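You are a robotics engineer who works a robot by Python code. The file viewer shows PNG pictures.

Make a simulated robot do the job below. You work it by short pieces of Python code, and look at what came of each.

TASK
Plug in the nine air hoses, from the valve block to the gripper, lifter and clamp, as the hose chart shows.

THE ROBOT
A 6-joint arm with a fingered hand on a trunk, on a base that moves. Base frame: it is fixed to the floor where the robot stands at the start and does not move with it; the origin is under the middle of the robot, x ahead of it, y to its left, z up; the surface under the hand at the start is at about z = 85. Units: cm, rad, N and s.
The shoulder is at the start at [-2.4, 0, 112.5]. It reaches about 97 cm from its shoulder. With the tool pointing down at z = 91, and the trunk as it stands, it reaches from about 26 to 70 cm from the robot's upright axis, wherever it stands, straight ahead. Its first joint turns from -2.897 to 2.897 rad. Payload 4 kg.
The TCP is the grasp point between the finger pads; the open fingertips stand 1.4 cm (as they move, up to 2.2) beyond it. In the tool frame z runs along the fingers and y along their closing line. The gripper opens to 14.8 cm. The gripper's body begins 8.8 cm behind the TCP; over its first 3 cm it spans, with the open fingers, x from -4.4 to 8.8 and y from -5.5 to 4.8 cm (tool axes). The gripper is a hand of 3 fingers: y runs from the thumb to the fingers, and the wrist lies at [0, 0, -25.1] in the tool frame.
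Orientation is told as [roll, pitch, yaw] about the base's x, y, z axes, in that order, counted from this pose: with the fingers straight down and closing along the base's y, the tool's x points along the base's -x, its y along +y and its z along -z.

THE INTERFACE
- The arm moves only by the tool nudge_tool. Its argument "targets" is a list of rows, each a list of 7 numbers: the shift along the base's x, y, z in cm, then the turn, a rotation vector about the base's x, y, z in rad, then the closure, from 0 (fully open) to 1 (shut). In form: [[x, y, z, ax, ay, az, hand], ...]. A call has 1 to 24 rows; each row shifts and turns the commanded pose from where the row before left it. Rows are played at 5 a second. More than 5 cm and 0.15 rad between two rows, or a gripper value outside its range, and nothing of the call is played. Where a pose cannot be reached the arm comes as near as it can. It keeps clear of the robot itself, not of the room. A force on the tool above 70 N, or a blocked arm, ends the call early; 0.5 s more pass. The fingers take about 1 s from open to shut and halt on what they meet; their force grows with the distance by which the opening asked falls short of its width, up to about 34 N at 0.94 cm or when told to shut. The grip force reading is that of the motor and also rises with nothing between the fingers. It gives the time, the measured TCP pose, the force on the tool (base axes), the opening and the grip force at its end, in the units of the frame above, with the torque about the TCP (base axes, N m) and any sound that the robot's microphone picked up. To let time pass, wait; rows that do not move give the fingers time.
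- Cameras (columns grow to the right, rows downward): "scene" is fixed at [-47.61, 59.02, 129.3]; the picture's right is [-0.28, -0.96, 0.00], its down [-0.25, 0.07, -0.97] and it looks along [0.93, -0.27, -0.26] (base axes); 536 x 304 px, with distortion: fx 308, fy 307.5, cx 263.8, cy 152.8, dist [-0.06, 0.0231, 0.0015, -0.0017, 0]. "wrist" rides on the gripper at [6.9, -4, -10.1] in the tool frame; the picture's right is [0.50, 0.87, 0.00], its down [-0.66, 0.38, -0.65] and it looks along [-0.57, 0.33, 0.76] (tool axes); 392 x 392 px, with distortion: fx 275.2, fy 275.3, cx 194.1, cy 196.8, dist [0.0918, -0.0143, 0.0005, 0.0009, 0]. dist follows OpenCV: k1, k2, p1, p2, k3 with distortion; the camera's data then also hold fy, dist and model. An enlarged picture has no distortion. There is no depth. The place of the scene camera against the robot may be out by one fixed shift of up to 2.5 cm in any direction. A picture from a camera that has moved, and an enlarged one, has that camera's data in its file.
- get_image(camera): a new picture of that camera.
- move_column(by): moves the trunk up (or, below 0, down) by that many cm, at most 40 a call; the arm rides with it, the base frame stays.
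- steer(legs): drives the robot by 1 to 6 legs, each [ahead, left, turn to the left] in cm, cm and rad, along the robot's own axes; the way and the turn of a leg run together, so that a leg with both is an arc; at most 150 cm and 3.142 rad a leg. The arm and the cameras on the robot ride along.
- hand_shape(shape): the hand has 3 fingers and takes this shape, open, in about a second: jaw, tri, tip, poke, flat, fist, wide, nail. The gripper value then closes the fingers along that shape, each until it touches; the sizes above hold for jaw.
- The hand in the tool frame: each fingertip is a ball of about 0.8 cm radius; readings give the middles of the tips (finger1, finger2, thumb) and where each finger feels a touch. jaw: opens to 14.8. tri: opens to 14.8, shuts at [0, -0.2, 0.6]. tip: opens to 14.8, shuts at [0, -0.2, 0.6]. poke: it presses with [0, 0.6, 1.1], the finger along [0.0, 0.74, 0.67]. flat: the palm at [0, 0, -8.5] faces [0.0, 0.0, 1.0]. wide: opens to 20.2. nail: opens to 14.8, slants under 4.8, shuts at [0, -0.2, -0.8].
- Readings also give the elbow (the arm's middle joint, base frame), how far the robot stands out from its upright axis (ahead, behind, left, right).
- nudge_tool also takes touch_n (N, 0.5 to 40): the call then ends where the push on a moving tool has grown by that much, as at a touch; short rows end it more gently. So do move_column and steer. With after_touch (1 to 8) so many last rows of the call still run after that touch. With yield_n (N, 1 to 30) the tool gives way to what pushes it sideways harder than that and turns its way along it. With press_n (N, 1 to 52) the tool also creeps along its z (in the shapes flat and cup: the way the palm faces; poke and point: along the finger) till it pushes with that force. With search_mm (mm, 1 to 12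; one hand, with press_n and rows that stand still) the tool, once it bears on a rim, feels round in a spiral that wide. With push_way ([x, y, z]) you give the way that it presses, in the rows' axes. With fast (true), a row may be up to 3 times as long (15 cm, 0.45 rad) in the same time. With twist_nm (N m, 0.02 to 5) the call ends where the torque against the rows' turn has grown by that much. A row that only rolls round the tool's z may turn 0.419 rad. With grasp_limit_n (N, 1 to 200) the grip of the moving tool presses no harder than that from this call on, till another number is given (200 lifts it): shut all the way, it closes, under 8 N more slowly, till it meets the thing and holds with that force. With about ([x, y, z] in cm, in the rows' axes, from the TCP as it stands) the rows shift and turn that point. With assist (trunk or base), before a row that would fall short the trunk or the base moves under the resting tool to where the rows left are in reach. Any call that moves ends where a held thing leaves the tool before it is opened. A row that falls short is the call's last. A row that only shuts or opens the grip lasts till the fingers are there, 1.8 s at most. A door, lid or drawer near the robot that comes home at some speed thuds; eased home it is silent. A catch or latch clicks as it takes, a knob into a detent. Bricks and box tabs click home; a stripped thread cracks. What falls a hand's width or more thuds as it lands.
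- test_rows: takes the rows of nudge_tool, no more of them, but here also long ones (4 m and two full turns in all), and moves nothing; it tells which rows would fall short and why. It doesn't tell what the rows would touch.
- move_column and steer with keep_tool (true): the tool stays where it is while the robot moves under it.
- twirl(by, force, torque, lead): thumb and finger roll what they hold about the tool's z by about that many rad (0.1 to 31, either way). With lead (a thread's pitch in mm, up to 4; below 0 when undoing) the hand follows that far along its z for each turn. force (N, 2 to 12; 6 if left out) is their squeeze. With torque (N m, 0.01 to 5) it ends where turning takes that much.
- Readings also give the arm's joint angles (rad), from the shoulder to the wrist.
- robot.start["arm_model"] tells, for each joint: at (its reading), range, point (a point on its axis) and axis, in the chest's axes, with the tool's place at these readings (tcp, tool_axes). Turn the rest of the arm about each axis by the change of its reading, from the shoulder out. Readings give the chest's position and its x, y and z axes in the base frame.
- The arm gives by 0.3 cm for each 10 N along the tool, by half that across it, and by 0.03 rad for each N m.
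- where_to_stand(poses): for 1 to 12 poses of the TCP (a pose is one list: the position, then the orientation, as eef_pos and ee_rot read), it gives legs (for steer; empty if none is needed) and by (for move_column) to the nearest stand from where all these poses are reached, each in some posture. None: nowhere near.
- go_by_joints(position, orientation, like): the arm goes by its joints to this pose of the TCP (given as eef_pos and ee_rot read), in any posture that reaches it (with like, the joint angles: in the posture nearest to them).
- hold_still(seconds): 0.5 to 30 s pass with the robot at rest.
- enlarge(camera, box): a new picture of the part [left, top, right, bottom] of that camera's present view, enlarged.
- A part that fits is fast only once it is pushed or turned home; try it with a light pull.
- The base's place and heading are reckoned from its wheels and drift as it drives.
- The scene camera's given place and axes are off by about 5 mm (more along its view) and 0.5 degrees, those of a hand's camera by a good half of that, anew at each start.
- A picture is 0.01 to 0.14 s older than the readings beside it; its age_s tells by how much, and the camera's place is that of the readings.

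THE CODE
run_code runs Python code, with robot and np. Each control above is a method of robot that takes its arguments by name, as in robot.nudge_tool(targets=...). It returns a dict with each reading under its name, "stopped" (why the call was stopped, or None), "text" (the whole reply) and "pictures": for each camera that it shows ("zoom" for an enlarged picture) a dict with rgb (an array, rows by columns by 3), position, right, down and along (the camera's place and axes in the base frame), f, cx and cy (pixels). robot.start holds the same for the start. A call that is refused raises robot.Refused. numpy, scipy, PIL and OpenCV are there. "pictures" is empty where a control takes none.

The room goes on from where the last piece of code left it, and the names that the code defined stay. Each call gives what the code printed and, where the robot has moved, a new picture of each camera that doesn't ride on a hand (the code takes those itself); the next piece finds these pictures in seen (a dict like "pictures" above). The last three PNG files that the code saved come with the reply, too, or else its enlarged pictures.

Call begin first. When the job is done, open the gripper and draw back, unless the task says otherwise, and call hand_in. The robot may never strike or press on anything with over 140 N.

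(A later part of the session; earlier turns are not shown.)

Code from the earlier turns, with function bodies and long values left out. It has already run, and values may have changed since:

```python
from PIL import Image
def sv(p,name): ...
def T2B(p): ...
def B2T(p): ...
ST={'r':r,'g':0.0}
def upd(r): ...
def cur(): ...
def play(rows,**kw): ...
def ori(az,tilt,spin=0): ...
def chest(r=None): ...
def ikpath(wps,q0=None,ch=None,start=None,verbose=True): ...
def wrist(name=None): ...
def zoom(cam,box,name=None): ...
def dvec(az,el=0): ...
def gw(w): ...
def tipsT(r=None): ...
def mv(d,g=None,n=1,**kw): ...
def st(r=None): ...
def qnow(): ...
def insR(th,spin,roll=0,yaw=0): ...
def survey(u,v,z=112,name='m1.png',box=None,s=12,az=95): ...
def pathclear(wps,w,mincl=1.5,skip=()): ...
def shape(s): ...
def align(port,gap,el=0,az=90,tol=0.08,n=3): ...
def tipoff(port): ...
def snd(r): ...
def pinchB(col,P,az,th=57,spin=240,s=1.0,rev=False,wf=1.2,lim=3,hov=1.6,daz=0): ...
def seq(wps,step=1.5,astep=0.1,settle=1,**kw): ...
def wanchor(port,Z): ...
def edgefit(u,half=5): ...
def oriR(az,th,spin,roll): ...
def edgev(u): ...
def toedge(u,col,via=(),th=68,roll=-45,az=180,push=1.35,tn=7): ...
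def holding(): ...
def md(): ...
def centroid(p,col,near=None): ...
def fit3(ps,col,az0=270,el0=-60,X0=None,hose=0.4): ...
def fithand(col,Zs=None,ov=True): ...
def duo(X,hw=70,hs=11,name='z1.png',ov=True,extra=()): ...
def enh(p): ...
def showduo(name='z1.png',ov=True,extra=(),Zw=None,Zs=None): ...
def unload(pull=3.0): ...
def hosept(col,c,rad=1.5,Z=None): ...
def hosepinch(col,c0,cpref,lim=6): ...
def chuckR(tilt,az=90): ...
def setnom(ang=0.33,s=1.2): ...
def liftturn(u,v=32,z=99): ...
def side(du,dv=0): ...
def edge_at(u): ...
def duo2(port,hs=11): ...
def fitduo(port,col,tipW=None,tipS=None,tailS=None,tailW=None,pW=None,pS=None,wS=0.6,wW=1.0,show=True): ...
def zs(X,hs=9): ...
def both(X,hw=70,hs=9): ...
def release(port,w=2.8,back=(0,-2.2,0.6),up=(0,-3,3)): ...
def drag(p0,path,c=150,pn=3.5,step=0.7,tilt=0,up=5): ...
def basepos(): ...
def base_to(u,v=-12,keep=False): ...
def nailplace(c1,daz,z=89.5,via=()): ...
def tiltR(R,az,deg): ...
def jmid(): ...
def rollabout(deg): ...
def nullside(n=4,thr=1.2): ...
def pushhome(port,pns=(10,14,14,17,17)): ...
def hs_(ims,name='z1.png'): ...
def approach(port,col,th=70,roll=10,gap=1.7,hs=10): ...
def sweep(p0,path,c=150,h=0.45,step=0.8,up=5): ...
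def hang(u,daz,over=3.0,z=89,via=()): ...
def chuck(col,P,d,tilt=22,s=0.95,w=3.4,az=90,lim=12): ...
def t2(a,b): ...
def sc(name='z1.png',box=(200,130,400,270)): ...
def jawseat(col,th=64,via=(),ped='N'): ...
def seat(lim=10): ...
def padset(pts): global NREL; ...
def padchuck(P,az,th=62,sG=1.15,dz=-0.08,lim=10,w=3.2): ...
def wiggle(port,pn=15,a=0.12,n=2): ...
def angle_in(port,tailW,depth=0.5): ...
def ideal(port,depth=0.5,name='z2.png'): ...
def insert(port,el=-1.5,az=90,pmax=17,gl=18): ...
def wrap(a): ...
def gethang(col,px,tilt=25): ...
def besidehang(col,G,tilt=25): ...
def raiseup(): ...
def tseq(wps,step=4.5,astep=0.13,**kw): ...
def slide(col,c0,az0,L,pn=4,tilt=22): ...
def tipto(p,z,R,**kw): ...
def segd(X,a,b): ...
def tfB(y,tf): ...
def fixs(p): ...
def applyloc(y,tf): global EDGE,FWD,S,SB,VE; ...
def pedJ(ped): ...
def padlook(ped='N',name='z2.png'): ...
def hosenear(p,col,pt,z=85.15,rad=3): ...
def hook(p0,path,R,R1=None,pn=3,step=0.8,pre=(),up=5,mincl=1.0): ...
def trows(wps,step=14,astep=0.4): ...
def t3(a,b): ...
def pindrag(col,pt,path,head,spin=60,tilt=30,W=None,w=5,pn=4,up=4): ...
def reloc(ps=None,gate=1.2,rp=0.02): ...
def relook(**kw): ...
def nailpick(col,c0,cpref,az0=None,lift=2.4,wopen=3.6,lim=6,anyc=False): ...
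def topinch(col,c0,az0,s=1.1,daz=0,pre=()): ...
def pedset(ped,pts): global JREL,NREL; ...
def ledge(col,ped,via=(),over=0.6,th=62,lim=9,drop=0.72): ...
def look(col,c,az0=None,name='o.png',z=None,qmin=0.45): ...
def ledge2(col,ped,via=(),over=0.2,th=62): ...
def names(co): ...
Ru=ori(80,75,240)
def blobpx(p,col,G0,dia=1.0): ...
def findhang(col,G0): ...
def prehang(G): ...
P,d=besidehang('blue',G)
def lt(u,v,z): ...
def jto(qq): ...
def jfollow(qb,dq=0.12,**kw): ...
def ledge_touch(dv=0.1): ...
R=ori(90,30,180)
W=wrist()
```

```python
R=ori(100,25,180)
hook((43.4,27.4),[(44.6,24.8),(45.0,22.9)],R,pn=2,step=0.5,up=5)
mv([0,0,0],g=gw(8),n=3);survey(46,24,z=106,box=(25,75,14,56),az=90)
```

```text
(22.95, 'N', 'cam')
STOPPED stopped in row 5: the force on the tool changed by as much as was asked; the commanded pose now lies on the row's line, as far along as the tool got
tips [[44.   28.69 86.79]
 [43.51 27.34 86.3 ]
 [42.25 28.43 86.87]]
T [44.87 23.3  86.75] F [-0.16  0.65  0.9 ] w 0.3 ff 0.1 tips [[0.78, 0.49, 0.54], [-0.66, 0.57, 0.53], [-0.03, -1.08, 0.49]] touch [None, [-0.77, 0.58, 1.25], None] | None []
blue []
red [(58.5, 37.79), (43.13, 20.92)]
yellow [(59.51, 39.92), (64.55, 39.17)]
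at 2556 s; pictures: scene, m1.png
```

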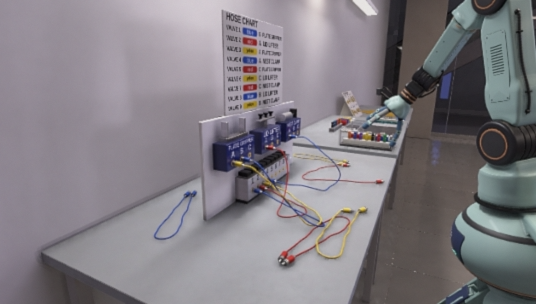

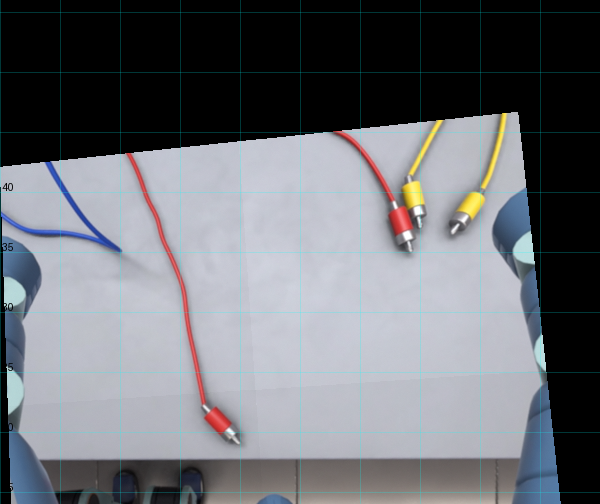

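```python
P,az,c=nailpick('red',(43.1,20.9),43,az0=-47);print(P,az,c)
def nailcarry(pts,step=1.8):
    c=ST['held']['c'];wps=[(np.array(p[:3],float),ori(c+p[3],0,180)) for p in pts];print(pathclear(wps,3,mincl=1));r=seq(wps,step=step,astep=0.1,settle=1);st()
    if r['stopped'] or not holding(): raise Exception('lost on the way')
nailcarry([(46,24,92,0),(53,28,106,30),(58,30,122,60),(58,24,124,70)]);sc('s1.png',[250,60,430,240])
```

```text
plug red [42.49 21.75 85.68] az -54.1 q 0.85
STOPPED stopped in row 8: the force on the tool changed by as much as was asked; the commanded pose now lies on the row's line, as far along as the tool got
touch z [85.76 85.69 85.69] None
T [43.44 20.86 87.  ] F [-0.43 -0.1  -0.8 ] w 2.14 ff 4.3 tips [[1.58, 0.83, -0.84], [-1.58, 0.75, -0.92], [0.04, -1.77, -0.9]] touch [[0.8, 0.7, -0.91], [-0.88, 0.49, -0.84], [-0.48, -1.52, -0.94]] | None []
[42.49 21.75 85.68] -54.0671481966219 35.9328518033781
(19.94, 'N', 'cam')
T [ 58.15  24.27 124.  ] F [ 0.6  -0.41 -0.3 ] w 2.14 ff 4.4 tips [[1.48, 0.69, -0.92], [-1.58, 0.75, -0.92], [0.04, -1.77, -0.9]] touch [[0.65, 0.74, -0.95], [-1.0, 0.54, -0.83], [-0.53, -1.48, -0.88]] | None []
at 2577 s; pictures: scene, z1.png, s1.png
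```

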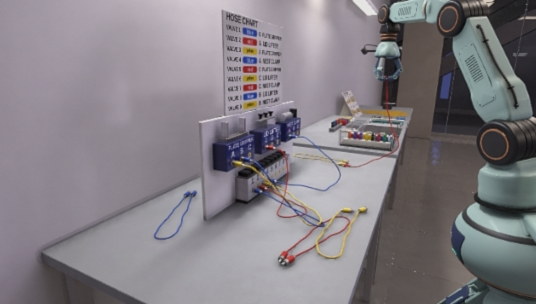

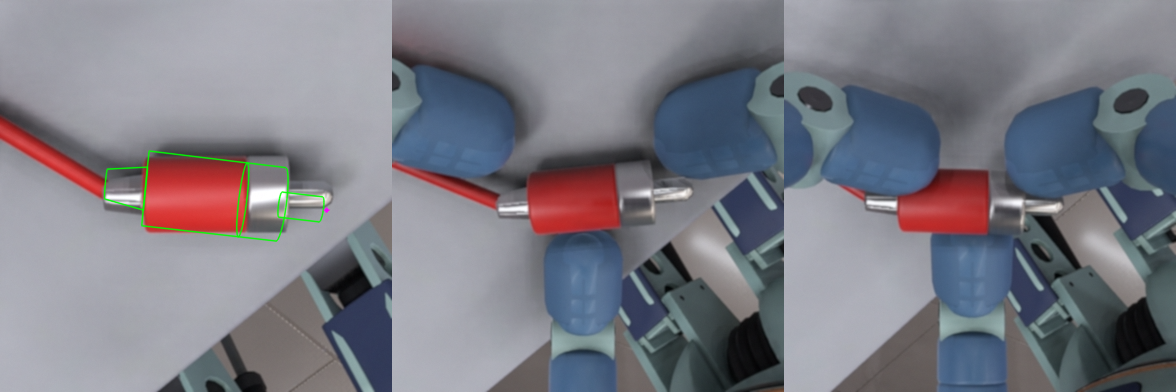

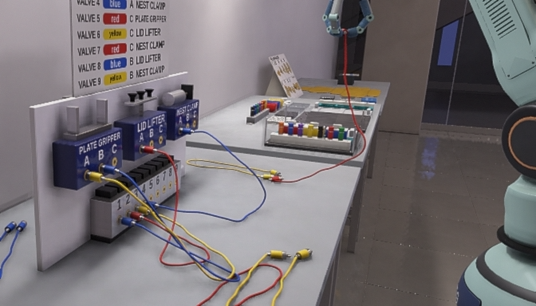

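```python
nailcarry([(54,28,112,90),(50,36,100,115),(47.5,43,91,135),(47,46.5,87.5,146)])
ST['held']['c']+=146;nailplace((47,47.2),0,z=87.3)
r=tseq([(np.array([47,42,95.]),ori(95,45,235))],settle=2)
P,az=look('red',(47,47.2),90,name=None,z=85.68);hs_([ST['ov'],wrist()['rgb']],'z1.png');print(qnow());sc('s1.png',[270,110,420,220])
```

```text
(4.54, 'N', 'wrist')
T [46.82 46.35 87.42] F [0.15 0.13 0.5 ] w 2.17 ff 4.0 tips [[1.48, 0.69, -0.92], [-1.58, 0.75, -0.92], [0.04, -1.77, -0.9]] touch [[0.82, 0.66, -0.9], [-1.03, 0.55, -0.99], [-0.48, -1.59, -0.88]] | None []
plug red [47.58 45.47 85.68] az 93.1 q 0.87
[0.69 0.49 0.   1.95 1.7  0.58 0.83]
at 2597 s; pictures: scene, z1.png, s1.png
```

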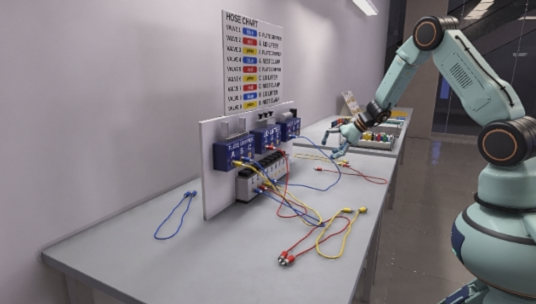

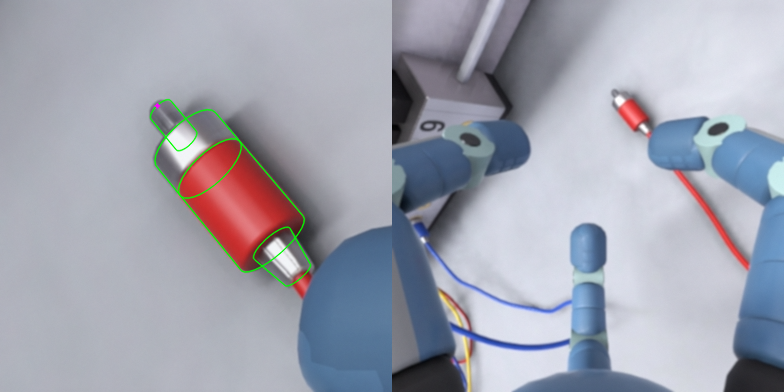

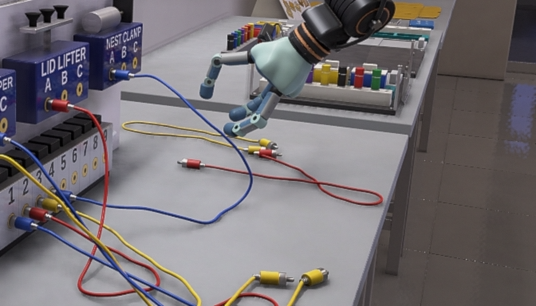

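```python
c=(P+dvec(az))[:2]
topinch('red',c,az,s=0.85);print(ST['ss'],qnow())
ims=[]
for lim in (4.5,6):
    r=mv([0,0,0],n=4,grasp_limit_n=lim);st();ims.append(both(B2T(cur()[0]),hw=66,hs=6))
Image.fromarray(np.vstack(ims).astype(np.uint8)).save('z2.png')
```

```text
(array([0.66, 0.7 , 0.  , 1.9 , 2.18, 0.77, 0.48]), np.float64(0.5944851787927716), np.float64(5.0824865424104693e-05), np.float64(0.6266855927515871))
plug red [47.59 45.45 85.65] az 91.5 q 0.94
STOPPED stopped in row 5: the force on the tool changed by as much as was asked; the commanded pose now lies on the row's line, as far along as the tool got
touch z [85.93 85.89 88.77] [[2.2, 1.87, 1.14], [-2.34, 1.79, 1.06], None]
tips z [85.8  85.86 87.97] [[1.91, 1.5, 1.09], [-1.89, 1.46, 1.14], None]
T [47.72 46.15 86.71] F [-0.17  0.21  1.74] w 2.07 ff 3.2 tips [[1.41, 0.73, 0.43], [-1.37, 0.57, 0.52], [0.06, -1.42, 0.44]] touch [[0.93, 0.83, 0.59], [-0.79, 0.77, 0.55], None] | None []
tips z [85.87 85.95 87.66] s 0.731344741236952
T [47.68 46.1  87.87] F [-0.02  0.64 -0.6 ] w 2.07 ff 2.8 tips [[1.41, 0.73, 0.43], [-1.25, 0.71, 0.52], [0.06, -1.42, 0.44]] touch [[0.75, 0.81, 0.51], [-0.7, 0.64, 0.55], None] | None []
tips z [87.03 86.99]
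0.731344741236952 [0.65 0.74 0.   1.9  2.25 0.78 0.42]
T [47.68 46.11 87.86] F [ 0.03  0.04 -0.07] w 1.8 ff 5.2 tips [[1.42, 0.63, 0.51], [-1.26, 0.61, 0.48], [0.05, -1.24, 0.38]] touch [[0.81, 0.73, 0.55], [-0.78, 0.77, 0.62], None] | None []
T [47.68 46.11 87.86] F [ 0.11 -0.05  0.02] w 1.81 ff 6.2 tips [[1.42, 0.5, 0.38], [-1.32, 0.46, 0.38], [0.0, -1.13, 0.28]] touch [[0.76, 0.59, 0.43], [-0.6, 0.66, 0.47], None] | None []
at 2620 s; pictures: scene, z1.png, z2.png
```

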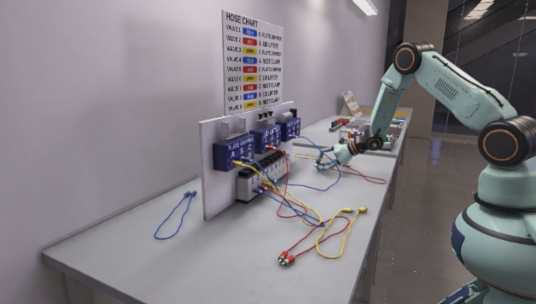

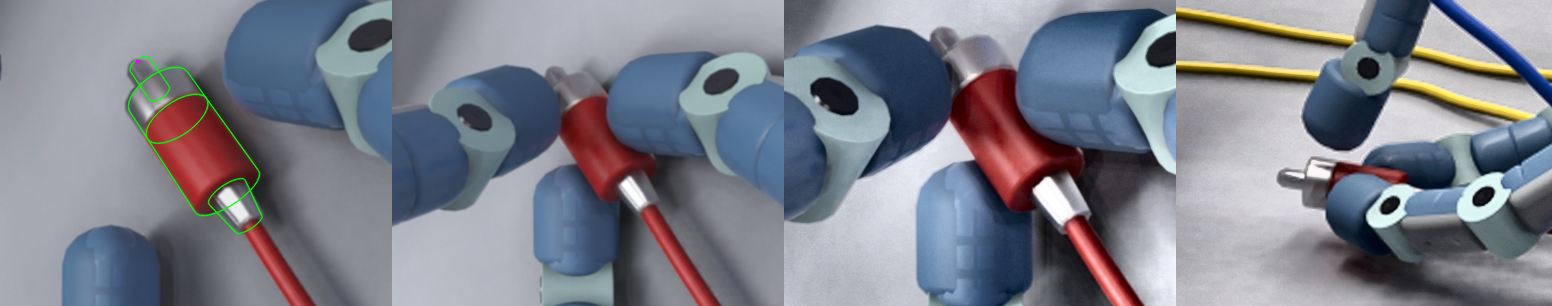

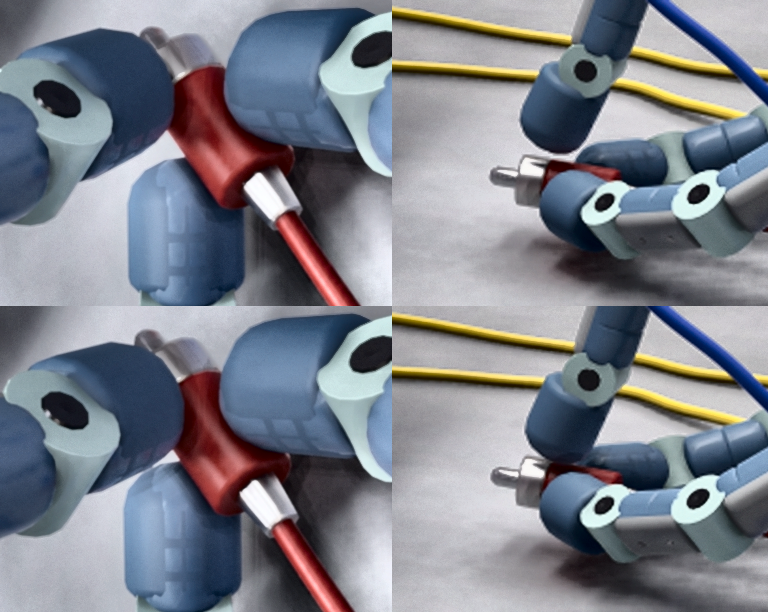

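```python
ims=[]
for p_,R in [(np.array([47.5,45,94.]),ori(91,58,240)),(np.array([47.2,46,102.]),ori(90,60,240)),(np.array([47,48,109.]),ori(90,62,240)),(np.array([47,50,114.]),ori(90,62,240))]:
    r=seq([(p_,R)],step=2.0,settle=1);st()
    if not holding(): break
    ims.append(zoom('wrist',[110,90,290,270])['rgb'])
hs_(ims,'z1.png')
```

```text
T [47.51 45.07 93.98] F [ 0.05 -0.22 -0.6 ] w 1.81 ff 5.8 tips [[1.42, 0.5, 0.38], [-1.32, 0.46, 0.38], [0.0, -1.13, 0.28]] touch [[0.81, 0.59, 0.48], [-0.68, 0.6, 0.53], None] | None []
T [ 47.1   45.96 101.81] F [ 0.54  0.45 -0.7 ] w 1.81 ff 6.3 tips [[1.42, 0.5, 0.38], [-1.32, 0.46, 0.38], [0.0, -1.13, 0.28]] touch [[0.79, 0.65, 0.52], [-0.73, 0.58, 0.5], None] | None []
T [ 46.97  48.14 109.29] F [ 0.47 -0.25  0.3 ] w 1.81 ff 5.7 tips [[1.42, 0.5, 0.38], [-1.32, 0.46, 0.38], [0.0, -1.13, 0.28]] touch [[0.8, 0.57, 0.47], [-0.7, 0.59, 0.5], None] | None []
T [ 46.9   49.83 113.9 ] F [0.38 1.1  0.2 ] w 1.81 ff 6.0 tips [[1.42, 0.5, 0.38], [-1.32, 0.46, 0.38], [0.0, -1.13, 0.28]] touch [[0.82, 0.58, 0.46], [-0.71, 0.63, 0.42], None] | None []
at 2627 s; pictures: scene, z1.png
```

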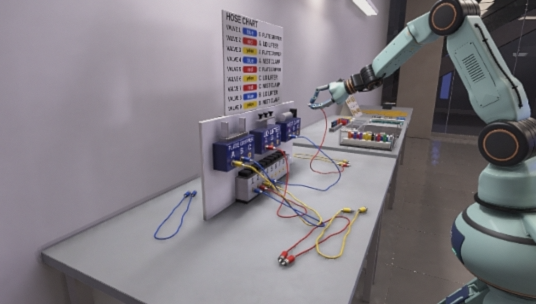

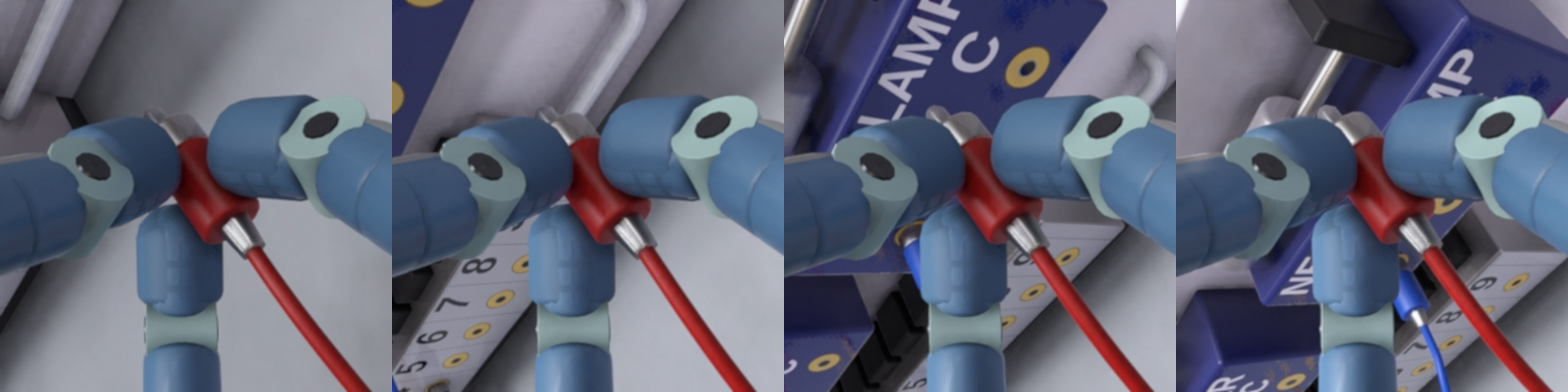

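```python
ST['ss']=0.8
def ledge3(col,ped,via=(),over=0.1,th=62):
    J=pedJ(ped);R=ori(90,th,240);m=np.array(ST['r']['fingertips'])[:2].mean(0);ss=float(np.clip(ST['ss'],0.5,1.5));M=J+[0,-0.4-over+ss,0]
    X=M+[0,0,1.6]-B2T(R@m);ST['M']=M;ST['J']=J
    wps=list(via)+[(X+[0,-5,1],R),(X+[0,0,0.4],R),(X,R)];pathclear(wps[:-2],2,mincl=1)
    r=seq(wps,step=2,astep=0.1,settle=2);st()
    if not holding(): raise Exception('lost on the way')
    e=M-tipsT()[:2].mean(0);e[2]=0
    if np.linalg.norm(e)>0.08: mv(e);mv([0,0,0],n=1)
    print('tips-M',tipsT()-M);ST['ims']=[both(J+[0,0,0.9],hw=66,hs=6)]
ledge3('red','N');ledge_touch(0.0)
```

```text
T [ 47.11  58.   113.73] F [ 0.12 -0.15 -0.25] w 1.81 ff 5.6 tips [[1.42, 0.5, 0.38], [-1.32, 0.46, 0.38], [0.0, -1.13, 0.28]] touch [[0.8, 0.57, 0.55], [-0.73, 0.6, 0.44], None] | None []
tips-M [[ 1.34 -0.02  1.61]
 [-1.4  -0.01  1.64]
 [-0.09  0.65  3.1 ]]
[-0.05 -0.06  1.45] Fz -0.4 1.81
[0.1  0.01 1.39] Fz -0.5 1.81
[-0.06 -0.05  1.28] Fz -0.4 1.81
[-0.03 -0.03  0.93] Fz -0.0 1.81
[-0.04 -0.02  0.93] Fz 0.6 1.81
[0.06 0.12 0.9 ] Fz 2.4 1.81
T [ 47.01  57.9  112.98] F [-0.6   1.04  2.36] w 1.81 ff 6.0 tips [[1.32, 0.51, 0.32], [-1.3, 0.24, 0.42], [0.0, -1.13, 0.28]] touch [[0.74, 0.51, 0.4], [-0.66, 0.35, 0.44], [0.13, -0.49, 0.62]] | None []
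at 2635 s; pictures: scene, z2.png
```

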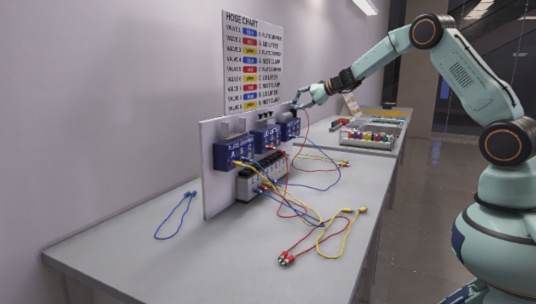

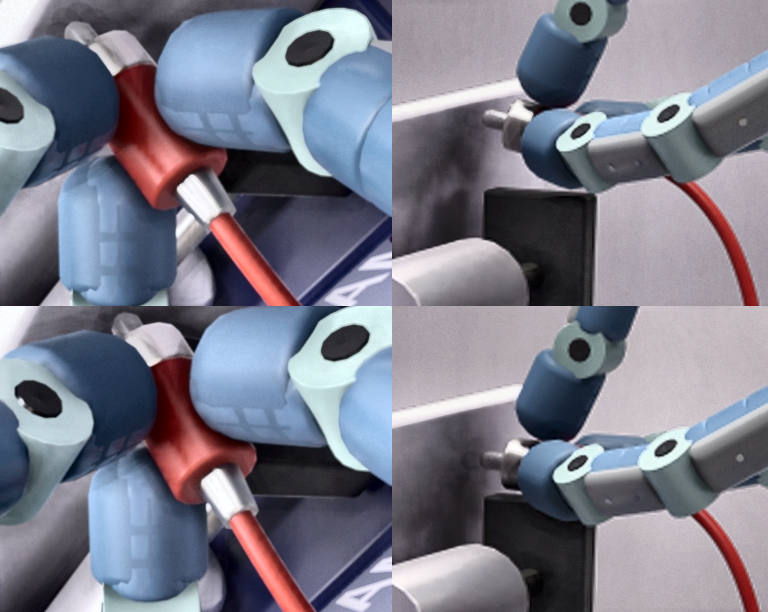

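```python
def ledge_sink(zmin=0.22):
    M=ST['M'];J=ST['J']
    r=mv([0,0,-0.15],n=2,grasp_limit_n=2.5);r=mv([0,0,0],n=2);st();print(tipsT()-M,B2T(r['mean force']));a=both(J+[0,0,0.9],hw=66,hs=6)
    for k in range(6):
        if not holding(): break
        r=play([list(T2B([0,0,-0.16]))+[0,0,0,ST['g']]]+[[0,0,0,0,0,0,ST['g']]]*2);mz=(tipsT()[:2].mean(0)-M);Fz=B2T(r['mean force']);print(mz,'F',Fz,r['gripper_width'],r['fingertips'],[t is not None for t in r['touch']] if r.get('touch') else None)
        if not holding() or Fz[2]>5.5 or mz[2]<zmin: break
    Image.fromarray(np.vstack([a,both(J+[0,0,0.9],hw=66,hs=6)]).astype(np.uint8)).save('z2.png')
ledge_sink()
```

```text
T [ 46.96  57.7  112.66] F [0.11 0.34 0.93] w 1.93 ff 2.0 tips [[1.41, 0.68, 0.53], [-1.42, 0.55, 0.5], [-0.04, -1.4, 0.4]] touch [[0.71, 0.49, 0.39], [-0.74, 0.53, 0.39], None] | None []
[[ 1.41 -0.08  0.23]
 [-1.42 -0.05  0.36]
 [-0.04  0.79  2.13]] [0.11 0.34 0.93]
[0.05 0.02 0.19] F [-0.05  0.05  0.58] 1.96 [[1.41, 0.68, 0.53], [-1.21, 0.62, 0.48], [0.07, -1.51, 0.35]] [True, True, True]
at 2637 s; pictures: scene, z2.png
```

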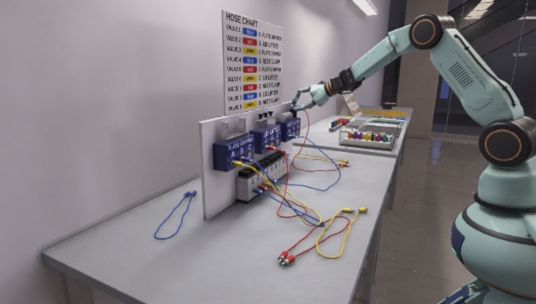

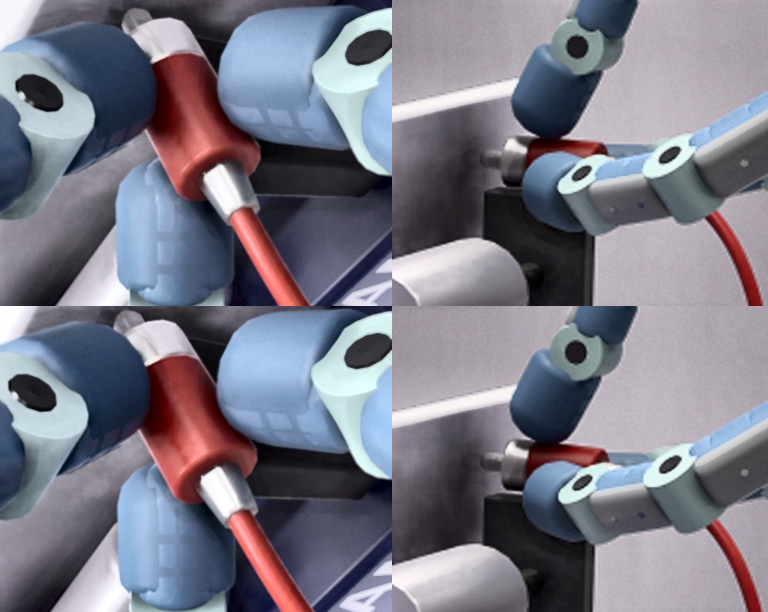

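```python
def ledge_lift(lim=9,dz=-0.12):
    M=ST['M'];J=ST['J']
    r=mv([0,0,dz],n=2,g=1.0);r=mv([0,0,0],n=2);print(tipsT()-M,B2T(r['mean force']))
    r=mv([0,0,0],n=3,grasp_limit_n=5);st();r=mv([0,0,0.15],n=3,grasp_limit_n=lim);st();a=both(J+[0,0,0.9],hw=66,hs=6)
    r=mv([0,-0.2,0.9],n=3);st()
    if not holding() or any(t is None for t in r['touch']): hs_([a],'z2.png');raise Exception('not seated')
    setnom(0.25,1.0);r=mv([0,-1.0,0.8],n=3);r=mv([0,-5,1.2],n=4);st()
    Image.fromarray(np.vstack([a,both(B2T(cur()[0]),hw=66,hs=6)]).astype(np.uint8)).save('z2.png')
ledge_lift()
```

```text
[[ 1.45 -0.21  0.26]
 [-1.13 -0.13  0.3 ]
 [ 0.09  0.93  2.27]] [-0.75 -0.17  1.74]
T [ 47.04  57.66 112.66] F [-1.08 -0.08  1.88] w 1.65 ff 4.8 tips [[1.26, 0.55, 0.52], [-1.28, 0.6, 0.55], [0.01, -1.5, 0.44]] touch [[0.64, 0.4, 0.42], [-0.67, 0.62, 0.43], [0.03, -0.94, 0.78]] | None []
T [ 46.98  57.68 112.71] F [-0.77  0.14  2.8 ] w 1.58 ff 8.9 tips [[1.21, 0.59, 0.47], [-1.21, 0.59, 0.55], [-0.01, -1.22, 0.53]] touch [[0.75, 0.47, 0.35], [-0.76, 0.51, 0.41], [0.01, -0.86, 0.72]] | None []
T [ 47.12  57.54 113.55] F [ 0.23  0.19 -0.4 ] w 1.48 ff 8.9 tips [[1.24, 0.55, 0.51], [-1.21, 0.59, 0.55], [-0.01, -1.22, 0.53]] touch [[0.73, 0.45, 0.41], [-0.65, 0.46, 0.35], [0.03, -0.8, 0.65]] | None []
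T [ 47.18  51.4  115.61] F [ 0.6   0.37 -0.5 ] w 1.44 ff 8.7 tips [[1.24, 0.71, 0.53], [-1.21, 0.59, 0.55], [0.05, -1.21, 0.41]] touch [[0.68, 0.55, 0.6], [-0.69, 0.36, 0.45], [0.0, -0.72, 0.64]] | None []
at 2644 s; pictures: scene, z2.png
```

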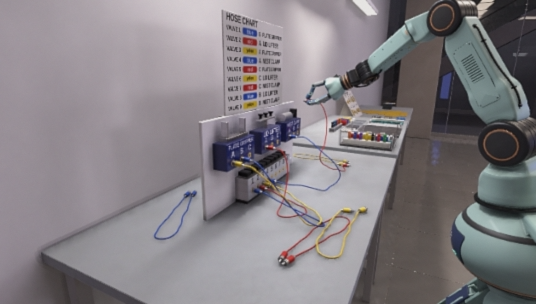

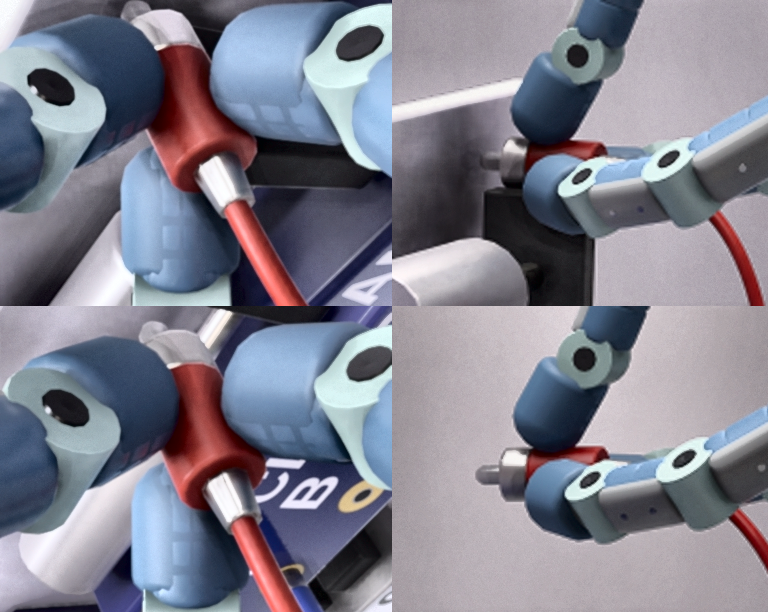

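```python
setnom(0.4,1.0)
wps=[(np.array([51,42,128.]),ori(85,68,240)),(np.array([56,39,140.]),Ru),(np.array([55,37,146.5]),Ru)];print(ikpath(wps,verbose=False));print(pathclear(wps,1.5))
r=tseq(wps,step=2,settle=3);st();a=zs([55,36,92],25)['rgb']
base_to(6,-10,keep=True);r=upd(robot.hold_still(seconds=1));st();hs_([a,zs([55,36,92],25)['rgb']],'z1.png')
```

```text
(array([ 1.02, -0.04,  0.  ,  1.48,  1.3 ,  0.85,  1.88]), np.float64(0.758513361323871), np.float64(5.36644495743405e-06), np.float64(0.5778693684580369))
(6.43, 'N', 'tip')
T [ 54.66  37.17 146.32] F [ 0.11  0.37 -0.32] w 1.45 ff 8.8 tips [[1.24, 0.71, 0.53], [-1.21, 0.59, 0.55], [0.05, -1.21, 0.41]] touch [[0.69, 0.55, 0.52], [-0.73, 0.49, 0.39], [0.02, -0.69, 0.73]] | None []
base [ 6.16 -9.42] 0.903 None
T [ 54.45  37.34 146.29] F [ 0.12 -0.05 -0.34] w 1.45 ff 9.0 tips [[1.24, 0.71, 0.53], [-1.12, 0.61, 0.5], [0.05, -1.21, 0.41]] touch [[0.71, 0.58, 0.45], [-0.76, 0.56, 0.41], [-0.03, -0.58, 0.66]] | None []
at 2655 s; pictures: scene, z1.png
```

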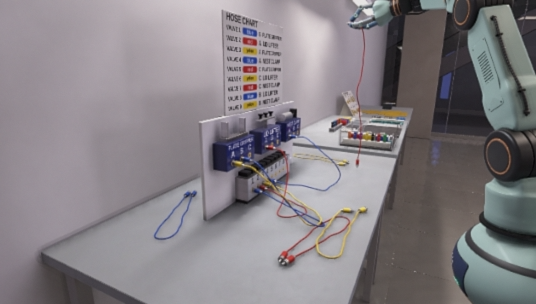

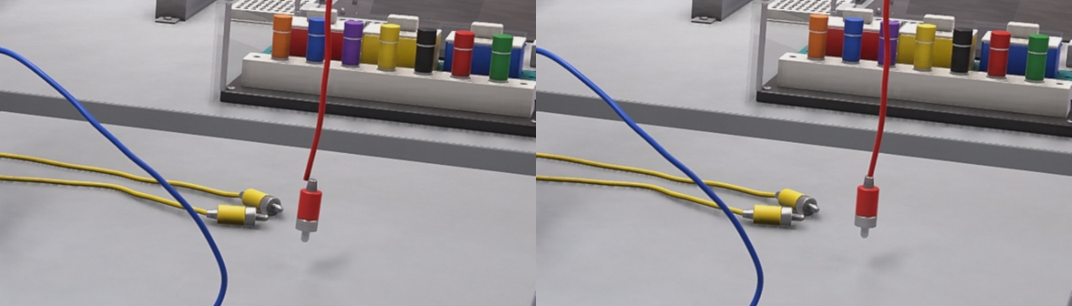

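```python
wps=[(np.array([45,35,141.]),Ru),(np.array([37,33,133.]),Ru),(np.array([30,33,120.]),ori(85,68,240)),(np.array([26,35,107.]),insR(66,240,10)),(np.array([23,41,99.]),insR(66,240,15))]
print(ikpath(wps,verbose=False));print(pathclear(wps,1.5))
r=tseq(wps,step=2,settle=2);st();relook();sv(wrist(),'w.png')
approach('V5','red',th=67,roll=34);print(qnow())
```

```text
(array([0.6 , 0.42, 0.  , 2.3 , 2.33, 1.  , 0.59]), np.float64(0.17440724562394028), np.float64(8.16350757079309e-05), np.float64(0.7800316487736343))
(13.36, 'L', 'tip')
T [23.01 40.94 98.88] F [-0.01  0.23 -0.36] w 1.48 ff 9.2 tips [[1.24, 0.71, 0.53], [-1.12, 0.66, 0.53], [0.05, -1.21, 0.41]] touch [[0.69, 0.57, 0.38], [-0.7, 0.54, 0.44], [0.05, -0.59, 0.58]] | None []
reloc ['LB', 'V5', 'V6'] of 3 shift [ 0.01  0.13 -0.12] rot deg 0.19 rms 0.08
TH -39.83 V5 [20.51 56.4  89.12] edge 17.25
(2.75, 'valve', 'tip')
T [20.86 51.9  89.98] F [ 0.1  -0.35 -0.23] w 1.53 ff 8.8 tips [[1.24, 0.71, 0.53], [-1.12, 0.66, 0.53], [0.05, -1.21, 0.41]] touch [[0.75, 0.48, 0.41], [-0.64, 0.46, 0.42], [0.01, -0.55, 0.55]] | None []
[0.47 0.79 0.   1.92 2.37 1.05 0.9 ]
at 2666 s; pictures: scene, w.png, z2.png
```

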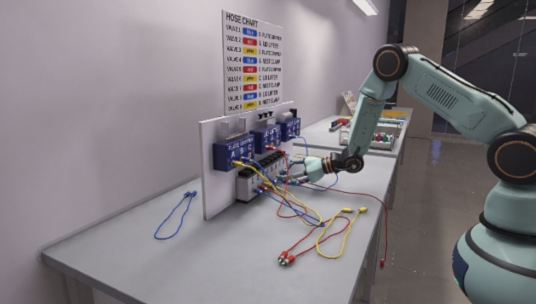

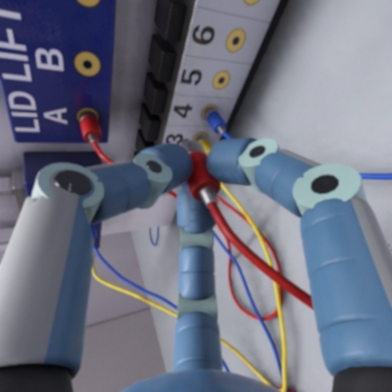

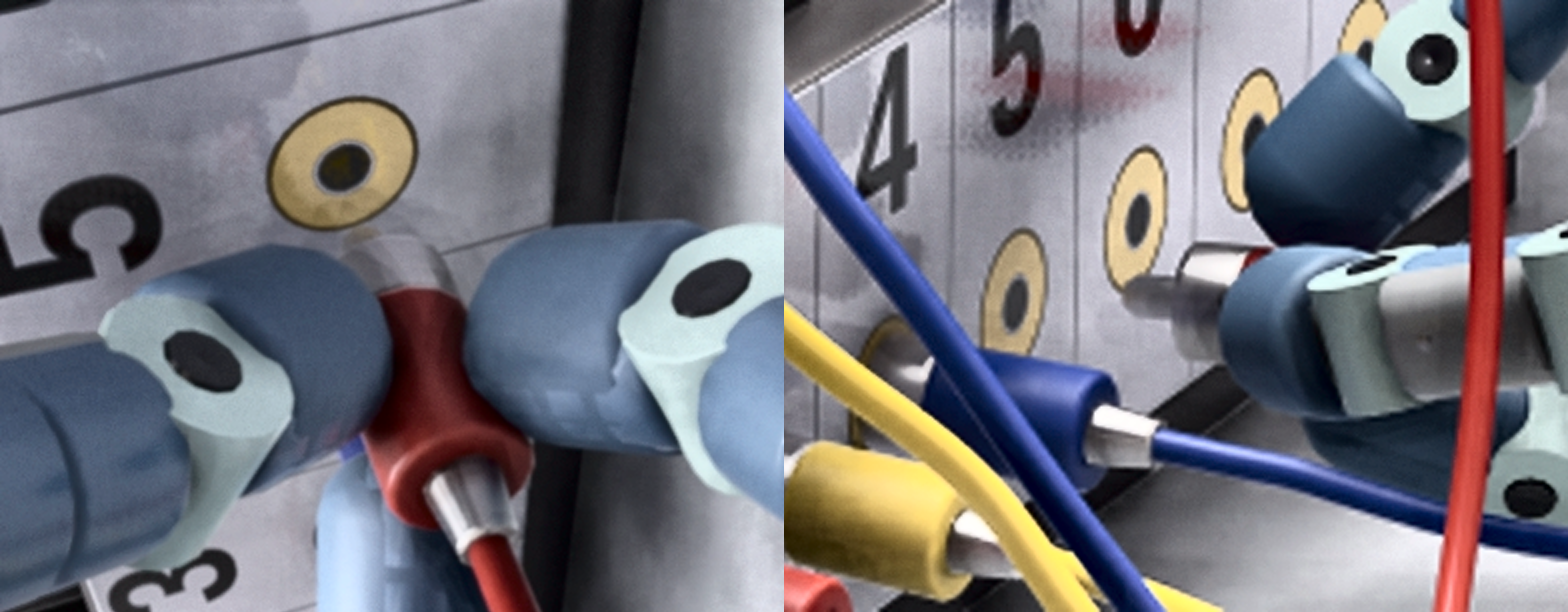

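```python
fitduo('V5','red',tipS=(1120,293),tailW=(486,549),tipW=(360,243),pW=(343,166),pS=(1014,304),wS=0.1,wW=0.8)
```

```text
tip-port [ 0.19 -1.36  0.3 ] az 89.2 el -3.0 res [-0.25 -0.65  0.53  0.2   0.25  0.28] offW [0.05 0.06 0.08] s [0.84 0.78 1.38] dist [1.22 1.21 1.52] tool d [ 0.03 -0.36  0.93]
at 2666 s; pictures: z2.png
```

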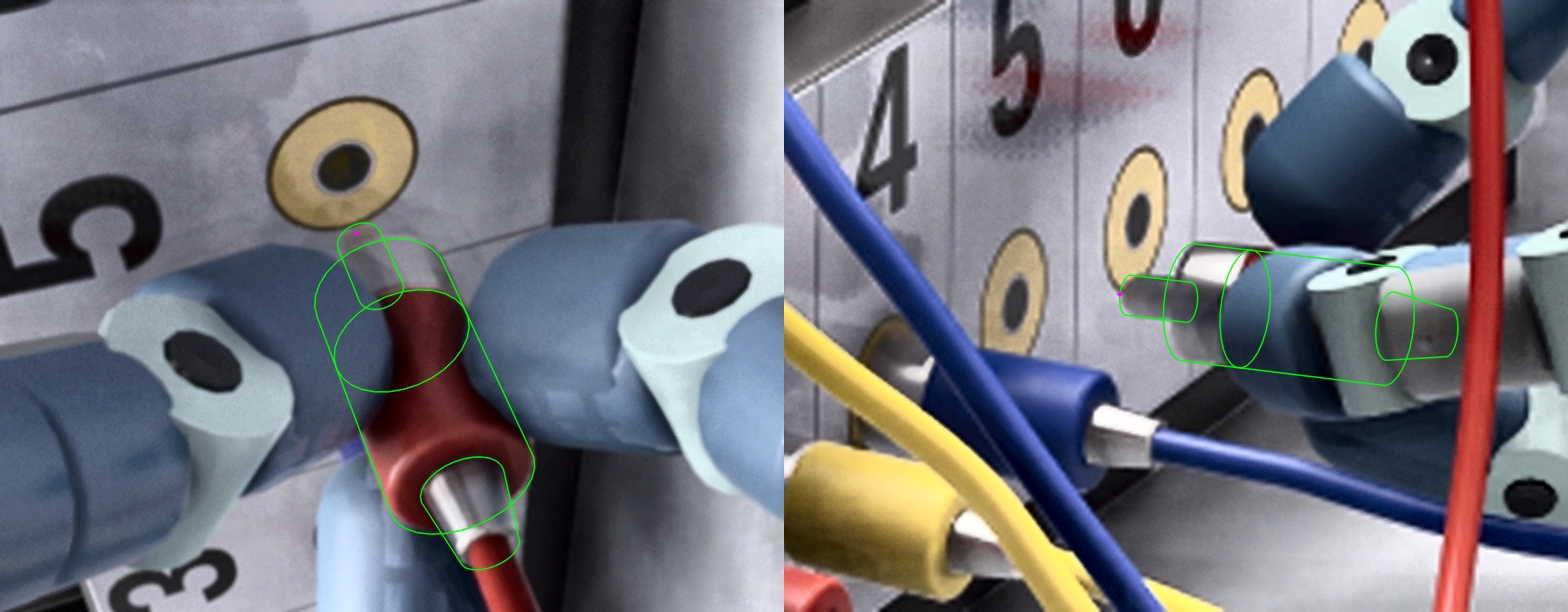

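```python
ok=insert('V5',el=-1.5);print(ok)
if ok: release('V5',w=2.6);st()
```

```text
tip-port [-0.09 -0.45 -0.07] [ 0.    1.   -0.03]
contact [-0.02  0.21 -0.08] F [ 1.   -6.39  0.58] []
10 [ 0.02  0.59 -0.01] F [ 1.39 -8.41  0.54] w 1.56 [] None
14 [-0.07  1.12 -0.04] F [  1.95 -10.47   1.26] w 1.57 ['heard: snap'] None
True
pull [2.76 3.5  0.88] [-0.04  0.91 -0.13]
T [20.48 53.99 89.32] F [ 1.45 -0.49 -0.1 ] w 2.4 ff 0.0 tips [[1.62, 0.98, 0.49], [-1.56, 0.84, 0.55], [-0.03, -1.61, 0.45]] touch [None, [-2.61, 1.66, 0.39], None] | None []
T [20.44 48.73 92.94] F [-1.33  0.19  1.3 ] w 2.6 ff 0.1 tips [[1.81, 1.06, 0.6], [-1.84, 0.96, 0.57], [-0.02, -2.11, 0.51]] touch None | None []
at 2694 s; pictures: scene, z1.png, z2.png
```

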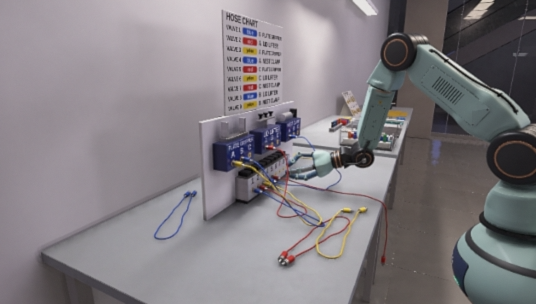

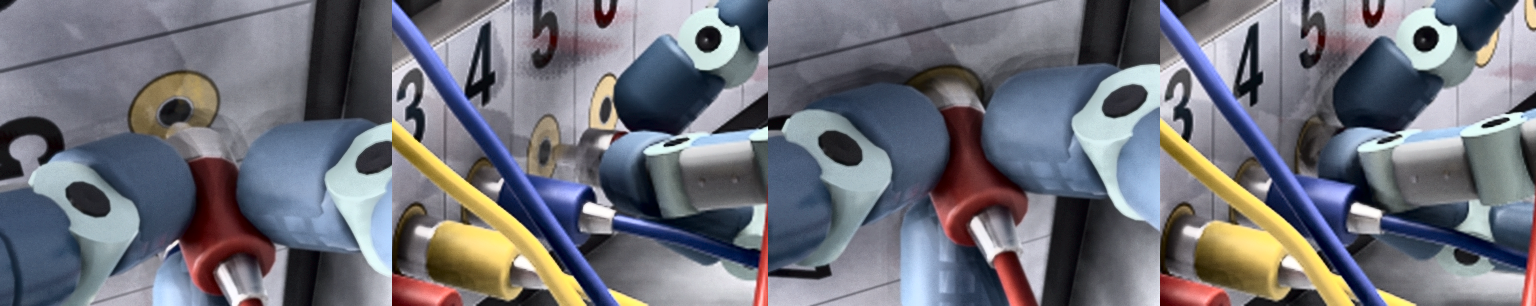

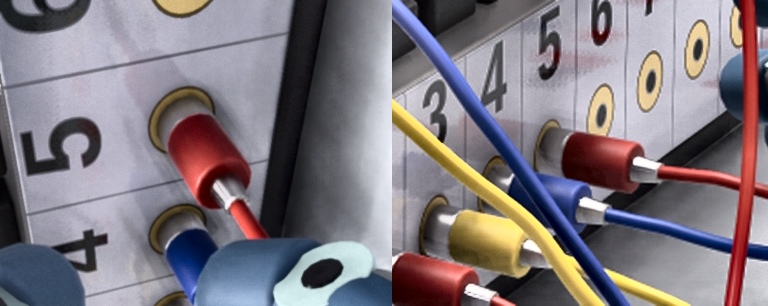

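```python
r=mv([1,-5,9],n=5);base_to(3,-20,keep=True)
wps=[(np.array([26,25,104.]),ori(120,25,200)),(np.array([28,9,94.]),ori(60,0,180))];print(ikpath(wps));r=tseq(wps,settle=1);mv([0,0,0],g=gw(8),n=3)
upd(robot.hold_still(seconds=2));Sx=fixs(robot.get_image(camera='scene')['pictures']['scene']);W=wrist()
hs_([W['rgb'],zs([28,15,66],25)['rgb']],'z1.png')
G=findhang('red',[28,14.5,65])
```

```text
base [  2.94 -20.02] 0.901 None
  q [0.7  0.27 0.   1.81 0.66 0.89 0.85] margin 0.74 err 0.000 minq6 0.89 elbow [ 11.22  -6.96 143.65] wrist [ 31.3   15.82 126.72]
  q [0.73 0.24 0.   2.14 0.16 0.66 1.8 ] margin 0.43 err 0.000 minq6 0.66 elbow [ 10.82  -7.85 144.16] wrist [ 28.     9.   119.07]
(array([0.73, 0.24, 0.  , 2.14, 0.16, 0.66, 1.8 ]), np.float64(0.4287962916747512), np.float64(5.765899035428999e-06), np.float64(0.6562282477848905))
Traceback (most recent call last):
  File "code329", line 5, in <module>
    G=findhang('red',[28,14.5,65])
  File "code287", line 9, in findhang
    G0=np.array(G0,float);Z1=zat(G0,70);Z2=zs(G0,25);a=blobpx(Z1,col,G0,0.8);b=blobpx(Z2,col,G0,0.8);X,res=tri([(Z1,*a),(Z2,*b)]);print('G',B2T(X),res);return B2T(X)
                                                       ~~~~~~^^^^^^^^^^^^^^^
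  File "code287", line 6, in blobpx
    if not cand: raise Exception('no blob')
                 ^^^^^^^^^^^^^^^^^^^^^^^^^^
Exception: no blob
at 2706 s; pictures: scene, z1.png
```

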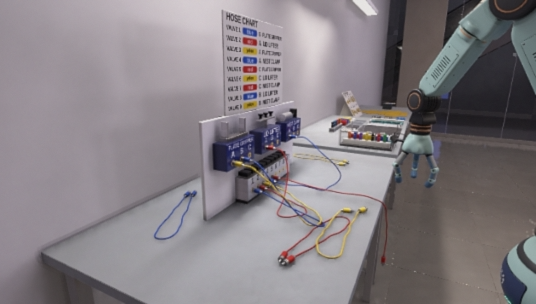

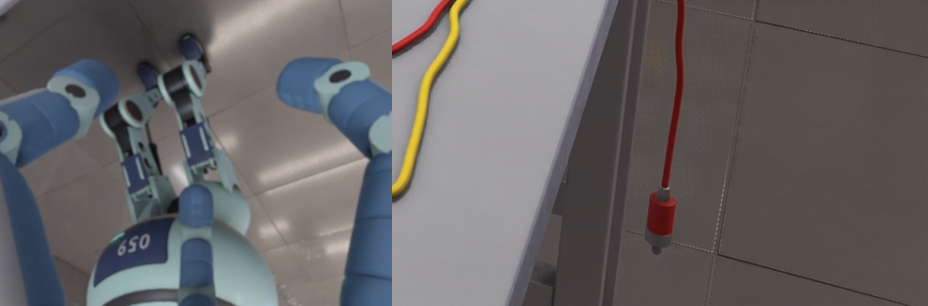

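```python
r=tseq([(np.array([24,11,92.]),ori(25,0,180))],settle=2);sv(wrist(),'w.png');G=findhang('red',[20,14.5,66])
```

```text
G [25.25 14.78 63.52] [array([2., 1.]), array([-1.6, -0.4])]
at 2708 s; pictures: scene, w.png
```

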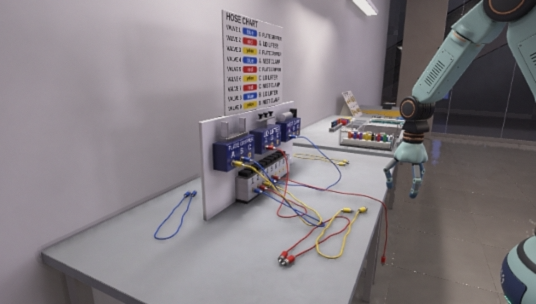

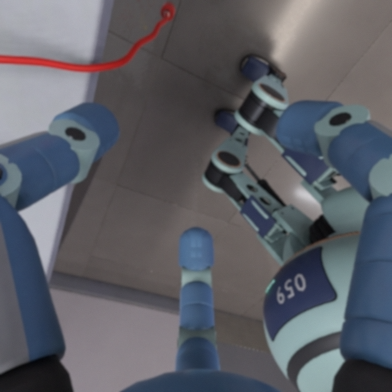

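```python
def prehang(G):
    if B2T(cur()[0])[2]<91: r=mv([0,-2,3],n=2)
    shape('tri');mv([0,0,0],g=gw(6),n=3)
    if abs(basepos()[0]-(G[0]-26))>2.5 or abs(basepos()[1]+20)>3: base_to(G[0]-26,-20)
    zc=chest()[0][2];z=max(92,zc-23)
    wps=[(np.array([G[0],8,z]),chuckR(0)),(np.array([G[0],8,z-4]),chuckR(25))];print(ikpath(wps),zc);pathclear(wps,6);tseq(wps,settle=1)
prehang(G);P,d=besidehang('red',G);print(P,d,qnow(),chest()[0])
```

```text
base [ -0.82 -19.47] 0.903 None
  q [0.76 0.29 0.   2.15 0.18 0.6  5.41] margin -2.41 err 0.000 minq6 0.59 elbow [  8.46  -7.04 143.54] wrist [ 25.26   8.   117.07]
  q [0.95 0.36 0.   2.41 1.58 0.46 3.87] margin -2.41 err 0.000 minq6 0.39 elbow [ 12.26  -7.75 142.56] wrist [ 25.25  -2.6  110.72]
(array([0.95, 0.36, 0.  , 2.41, 1.58, 0.46, 3.87]), np.float64(-2.4099817674955357), np.float64(3.880430782833798e-05), np.float64(0.3863566193088458)) 111.14
Traceback (most recent call last):
  File "code331", line 7, in <module>
    prehang(G);P,d=besidehang('red',G);print(P,d,qnow(),chest()[0])
    ~~~~~~~^^^
  File "code331", line 6, in prehang
    wps=[(np.array([G[0],8,z]),chuckR(0)),(np.array([G[0],8,z-4]),chuckR(25))];print(ikpath(wps),zc);pathclear(wps,6);tseq(wps,settle=1)
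                                                                                                     ~~~~~~~~~^^^^^^^
  File "code45", line 11, in pathclear
    if worst[0]<mincl or mm<0.03 or me>0.01: raise Exception('path: %s margin %.2f err %.3f q %s'%(worst,mm,me,q))
                                             ^^^^^^^^^^^^^^^^^^^^^^^^^^^^^^^^^^^^^^^^^^^^^^^^^^^^^^^^^^^^^^^^^^^^^
Exception: path: (39.17, 'valve', 'pip') margin -2.41 err 0.000 q [0.95 0.36 0.   2.41 1.58 0.46 3.87]
at 2711 s; pictures: scene
```

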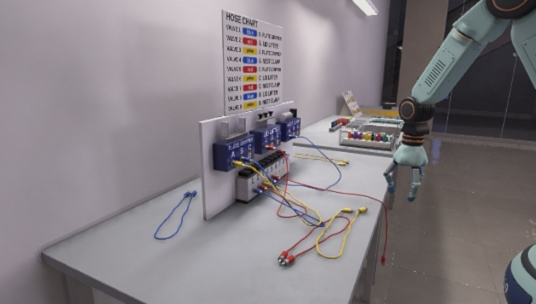

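```python
def prehang(G):
    if B2T(cur()[0])[2]<91: r=mv([0,-2,3],n=2)
    shape('tri');mv([0,0,0],g=gw(6),n=3)
    if abs(basepos()[0]-(G[0]-26))>2.5 or abs(basepos()[1]+20)>3: base_to(G[0]-26,-20)
    zc=chest()[0][2];z=max(92,zc-23)
    wps=[(np.array([G[0],8,z]),ori(125,0,180)),(np.array([G[0],8,z]),chuckR(0)),(np.array([G[0],8,z-4]),chuckR(25))];print(ikpath(wps),zc);pathclear(wps,6);tseq(wps,settle=1)
prehang(G);P,d=besidehang('red',G);print(P,d,qnow(),chest()[0])
```

```text
q [0.76 0.29 0.   2.15 0.18 0.6  0.61] margin 0.39 err 0.000 minq6 0.59 elbow [  8.49  -7.05 143.55] wrist [ 25.26   8.   117.07]
  q [ 0.76  0.29  0.    2.15  0.18  0.6  -0.87] margin 0.39 err 0.000 minq6 0.59 elbow [  8.49  -7.05 143.55] wrist [ 25.26   8.   117.07]
  q [ 0.95  0.36  0.    2.41  1.58  0.46 -2.41] margin 0.16 err 0.000 minq6 0.39 elbow [ 12.29  -7.76 142.57] wrist [ 25.25  -2.6  110.72]
(array([ 0.95,  0.36,  0.  ,  2.41,  1.58,  0.46, -2.41]), np.float64(0.1580336727607201), np.float64(5.919863817957937e-05), np.float64(0.38558141468228196)) 111.14
T [25.14  7.47 64.42] F [0.23 0.11 0.08] w 5.99 ff 0.1 tips [[3.29, 1.86, 0.68], [-3.31, 1.83, 0.61], [-0.09, -3.83, 0.6]] touch None | None []
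fit3 [25.04 14.71 64.92] az 202 el -88 [np.float32(0.9), np.float32(0.93)]
[25.04 14.71 64.92] [-0.04 -0.01 -1.  ] [ 0.94  0.46  0.    2.42  1.87  0.54 -2.71] [-16.84 -19.08  92.46]
at 2722 s; pictures: scene, z3.png
```

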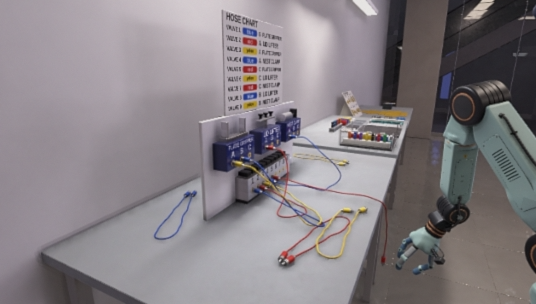

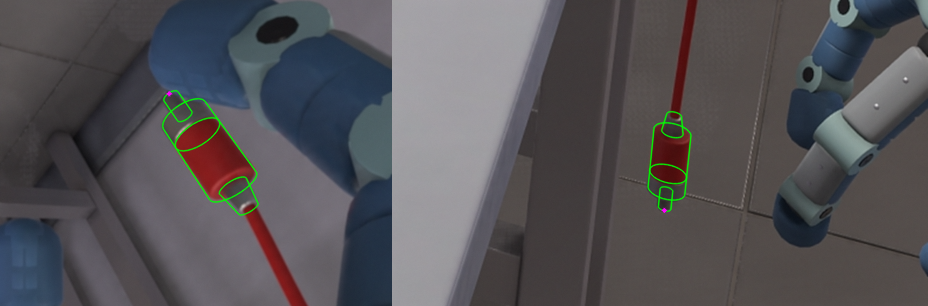

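```python
chuck('red',P,d,tilt=25,lim=10);raiseup();liftturn(18,30,101);print(qnow())
```

```text
fit3 [25.21 14.71 64.78] az 197 el -87 [np.float32(0.9), np.float32(0.94)]
at [ 0.06 -0.07 -0.05] None
T [25.04 14.08 64.24] F [0.2  0.69 0.1 ] w 1.18 ff 10.0 tips [[0.97, 0.62, 0.51], [-1.24, 0.84, 0.55], [0.02, -1.19, 0.45]] touch [[0.47, 0.25, 0.51], [-0.76, 0.48, 0.44], [-0.07, -0.7, 0.7]] | None []
T [25.08 12.57 87.46] F [0.03 0.28 0.7 ] w 1.14 ff 9.9 tips [[0.97, 0.62, 0.51], [-1.24, 0.84, 0.55], [0.02, -1.19, 0.45]] touch [[0.49, 0.41, 0.66], [-0.83, 0.49, 0.36], [-0.13, -0.63, 0.68]] | None []
T [ 18.25  29.77 100.95] F [-0.4  -0.46 -0.2 ] w 1.15 ff 9.5 tips [[1.02, 0.51, 0.46], [-1.34, 0.75, 0.46], [0.02, -1.19, 0.45]] touch [[0.49, 0.31, 0.47], [-0.97, 0.62, 0.38], [-0.02, -0.56, 0.57]] | None []
[0.73 0.4  0.   2.05 1.58 0.92 0.75]
at 2741 s; pictures: scene, z1.png
```

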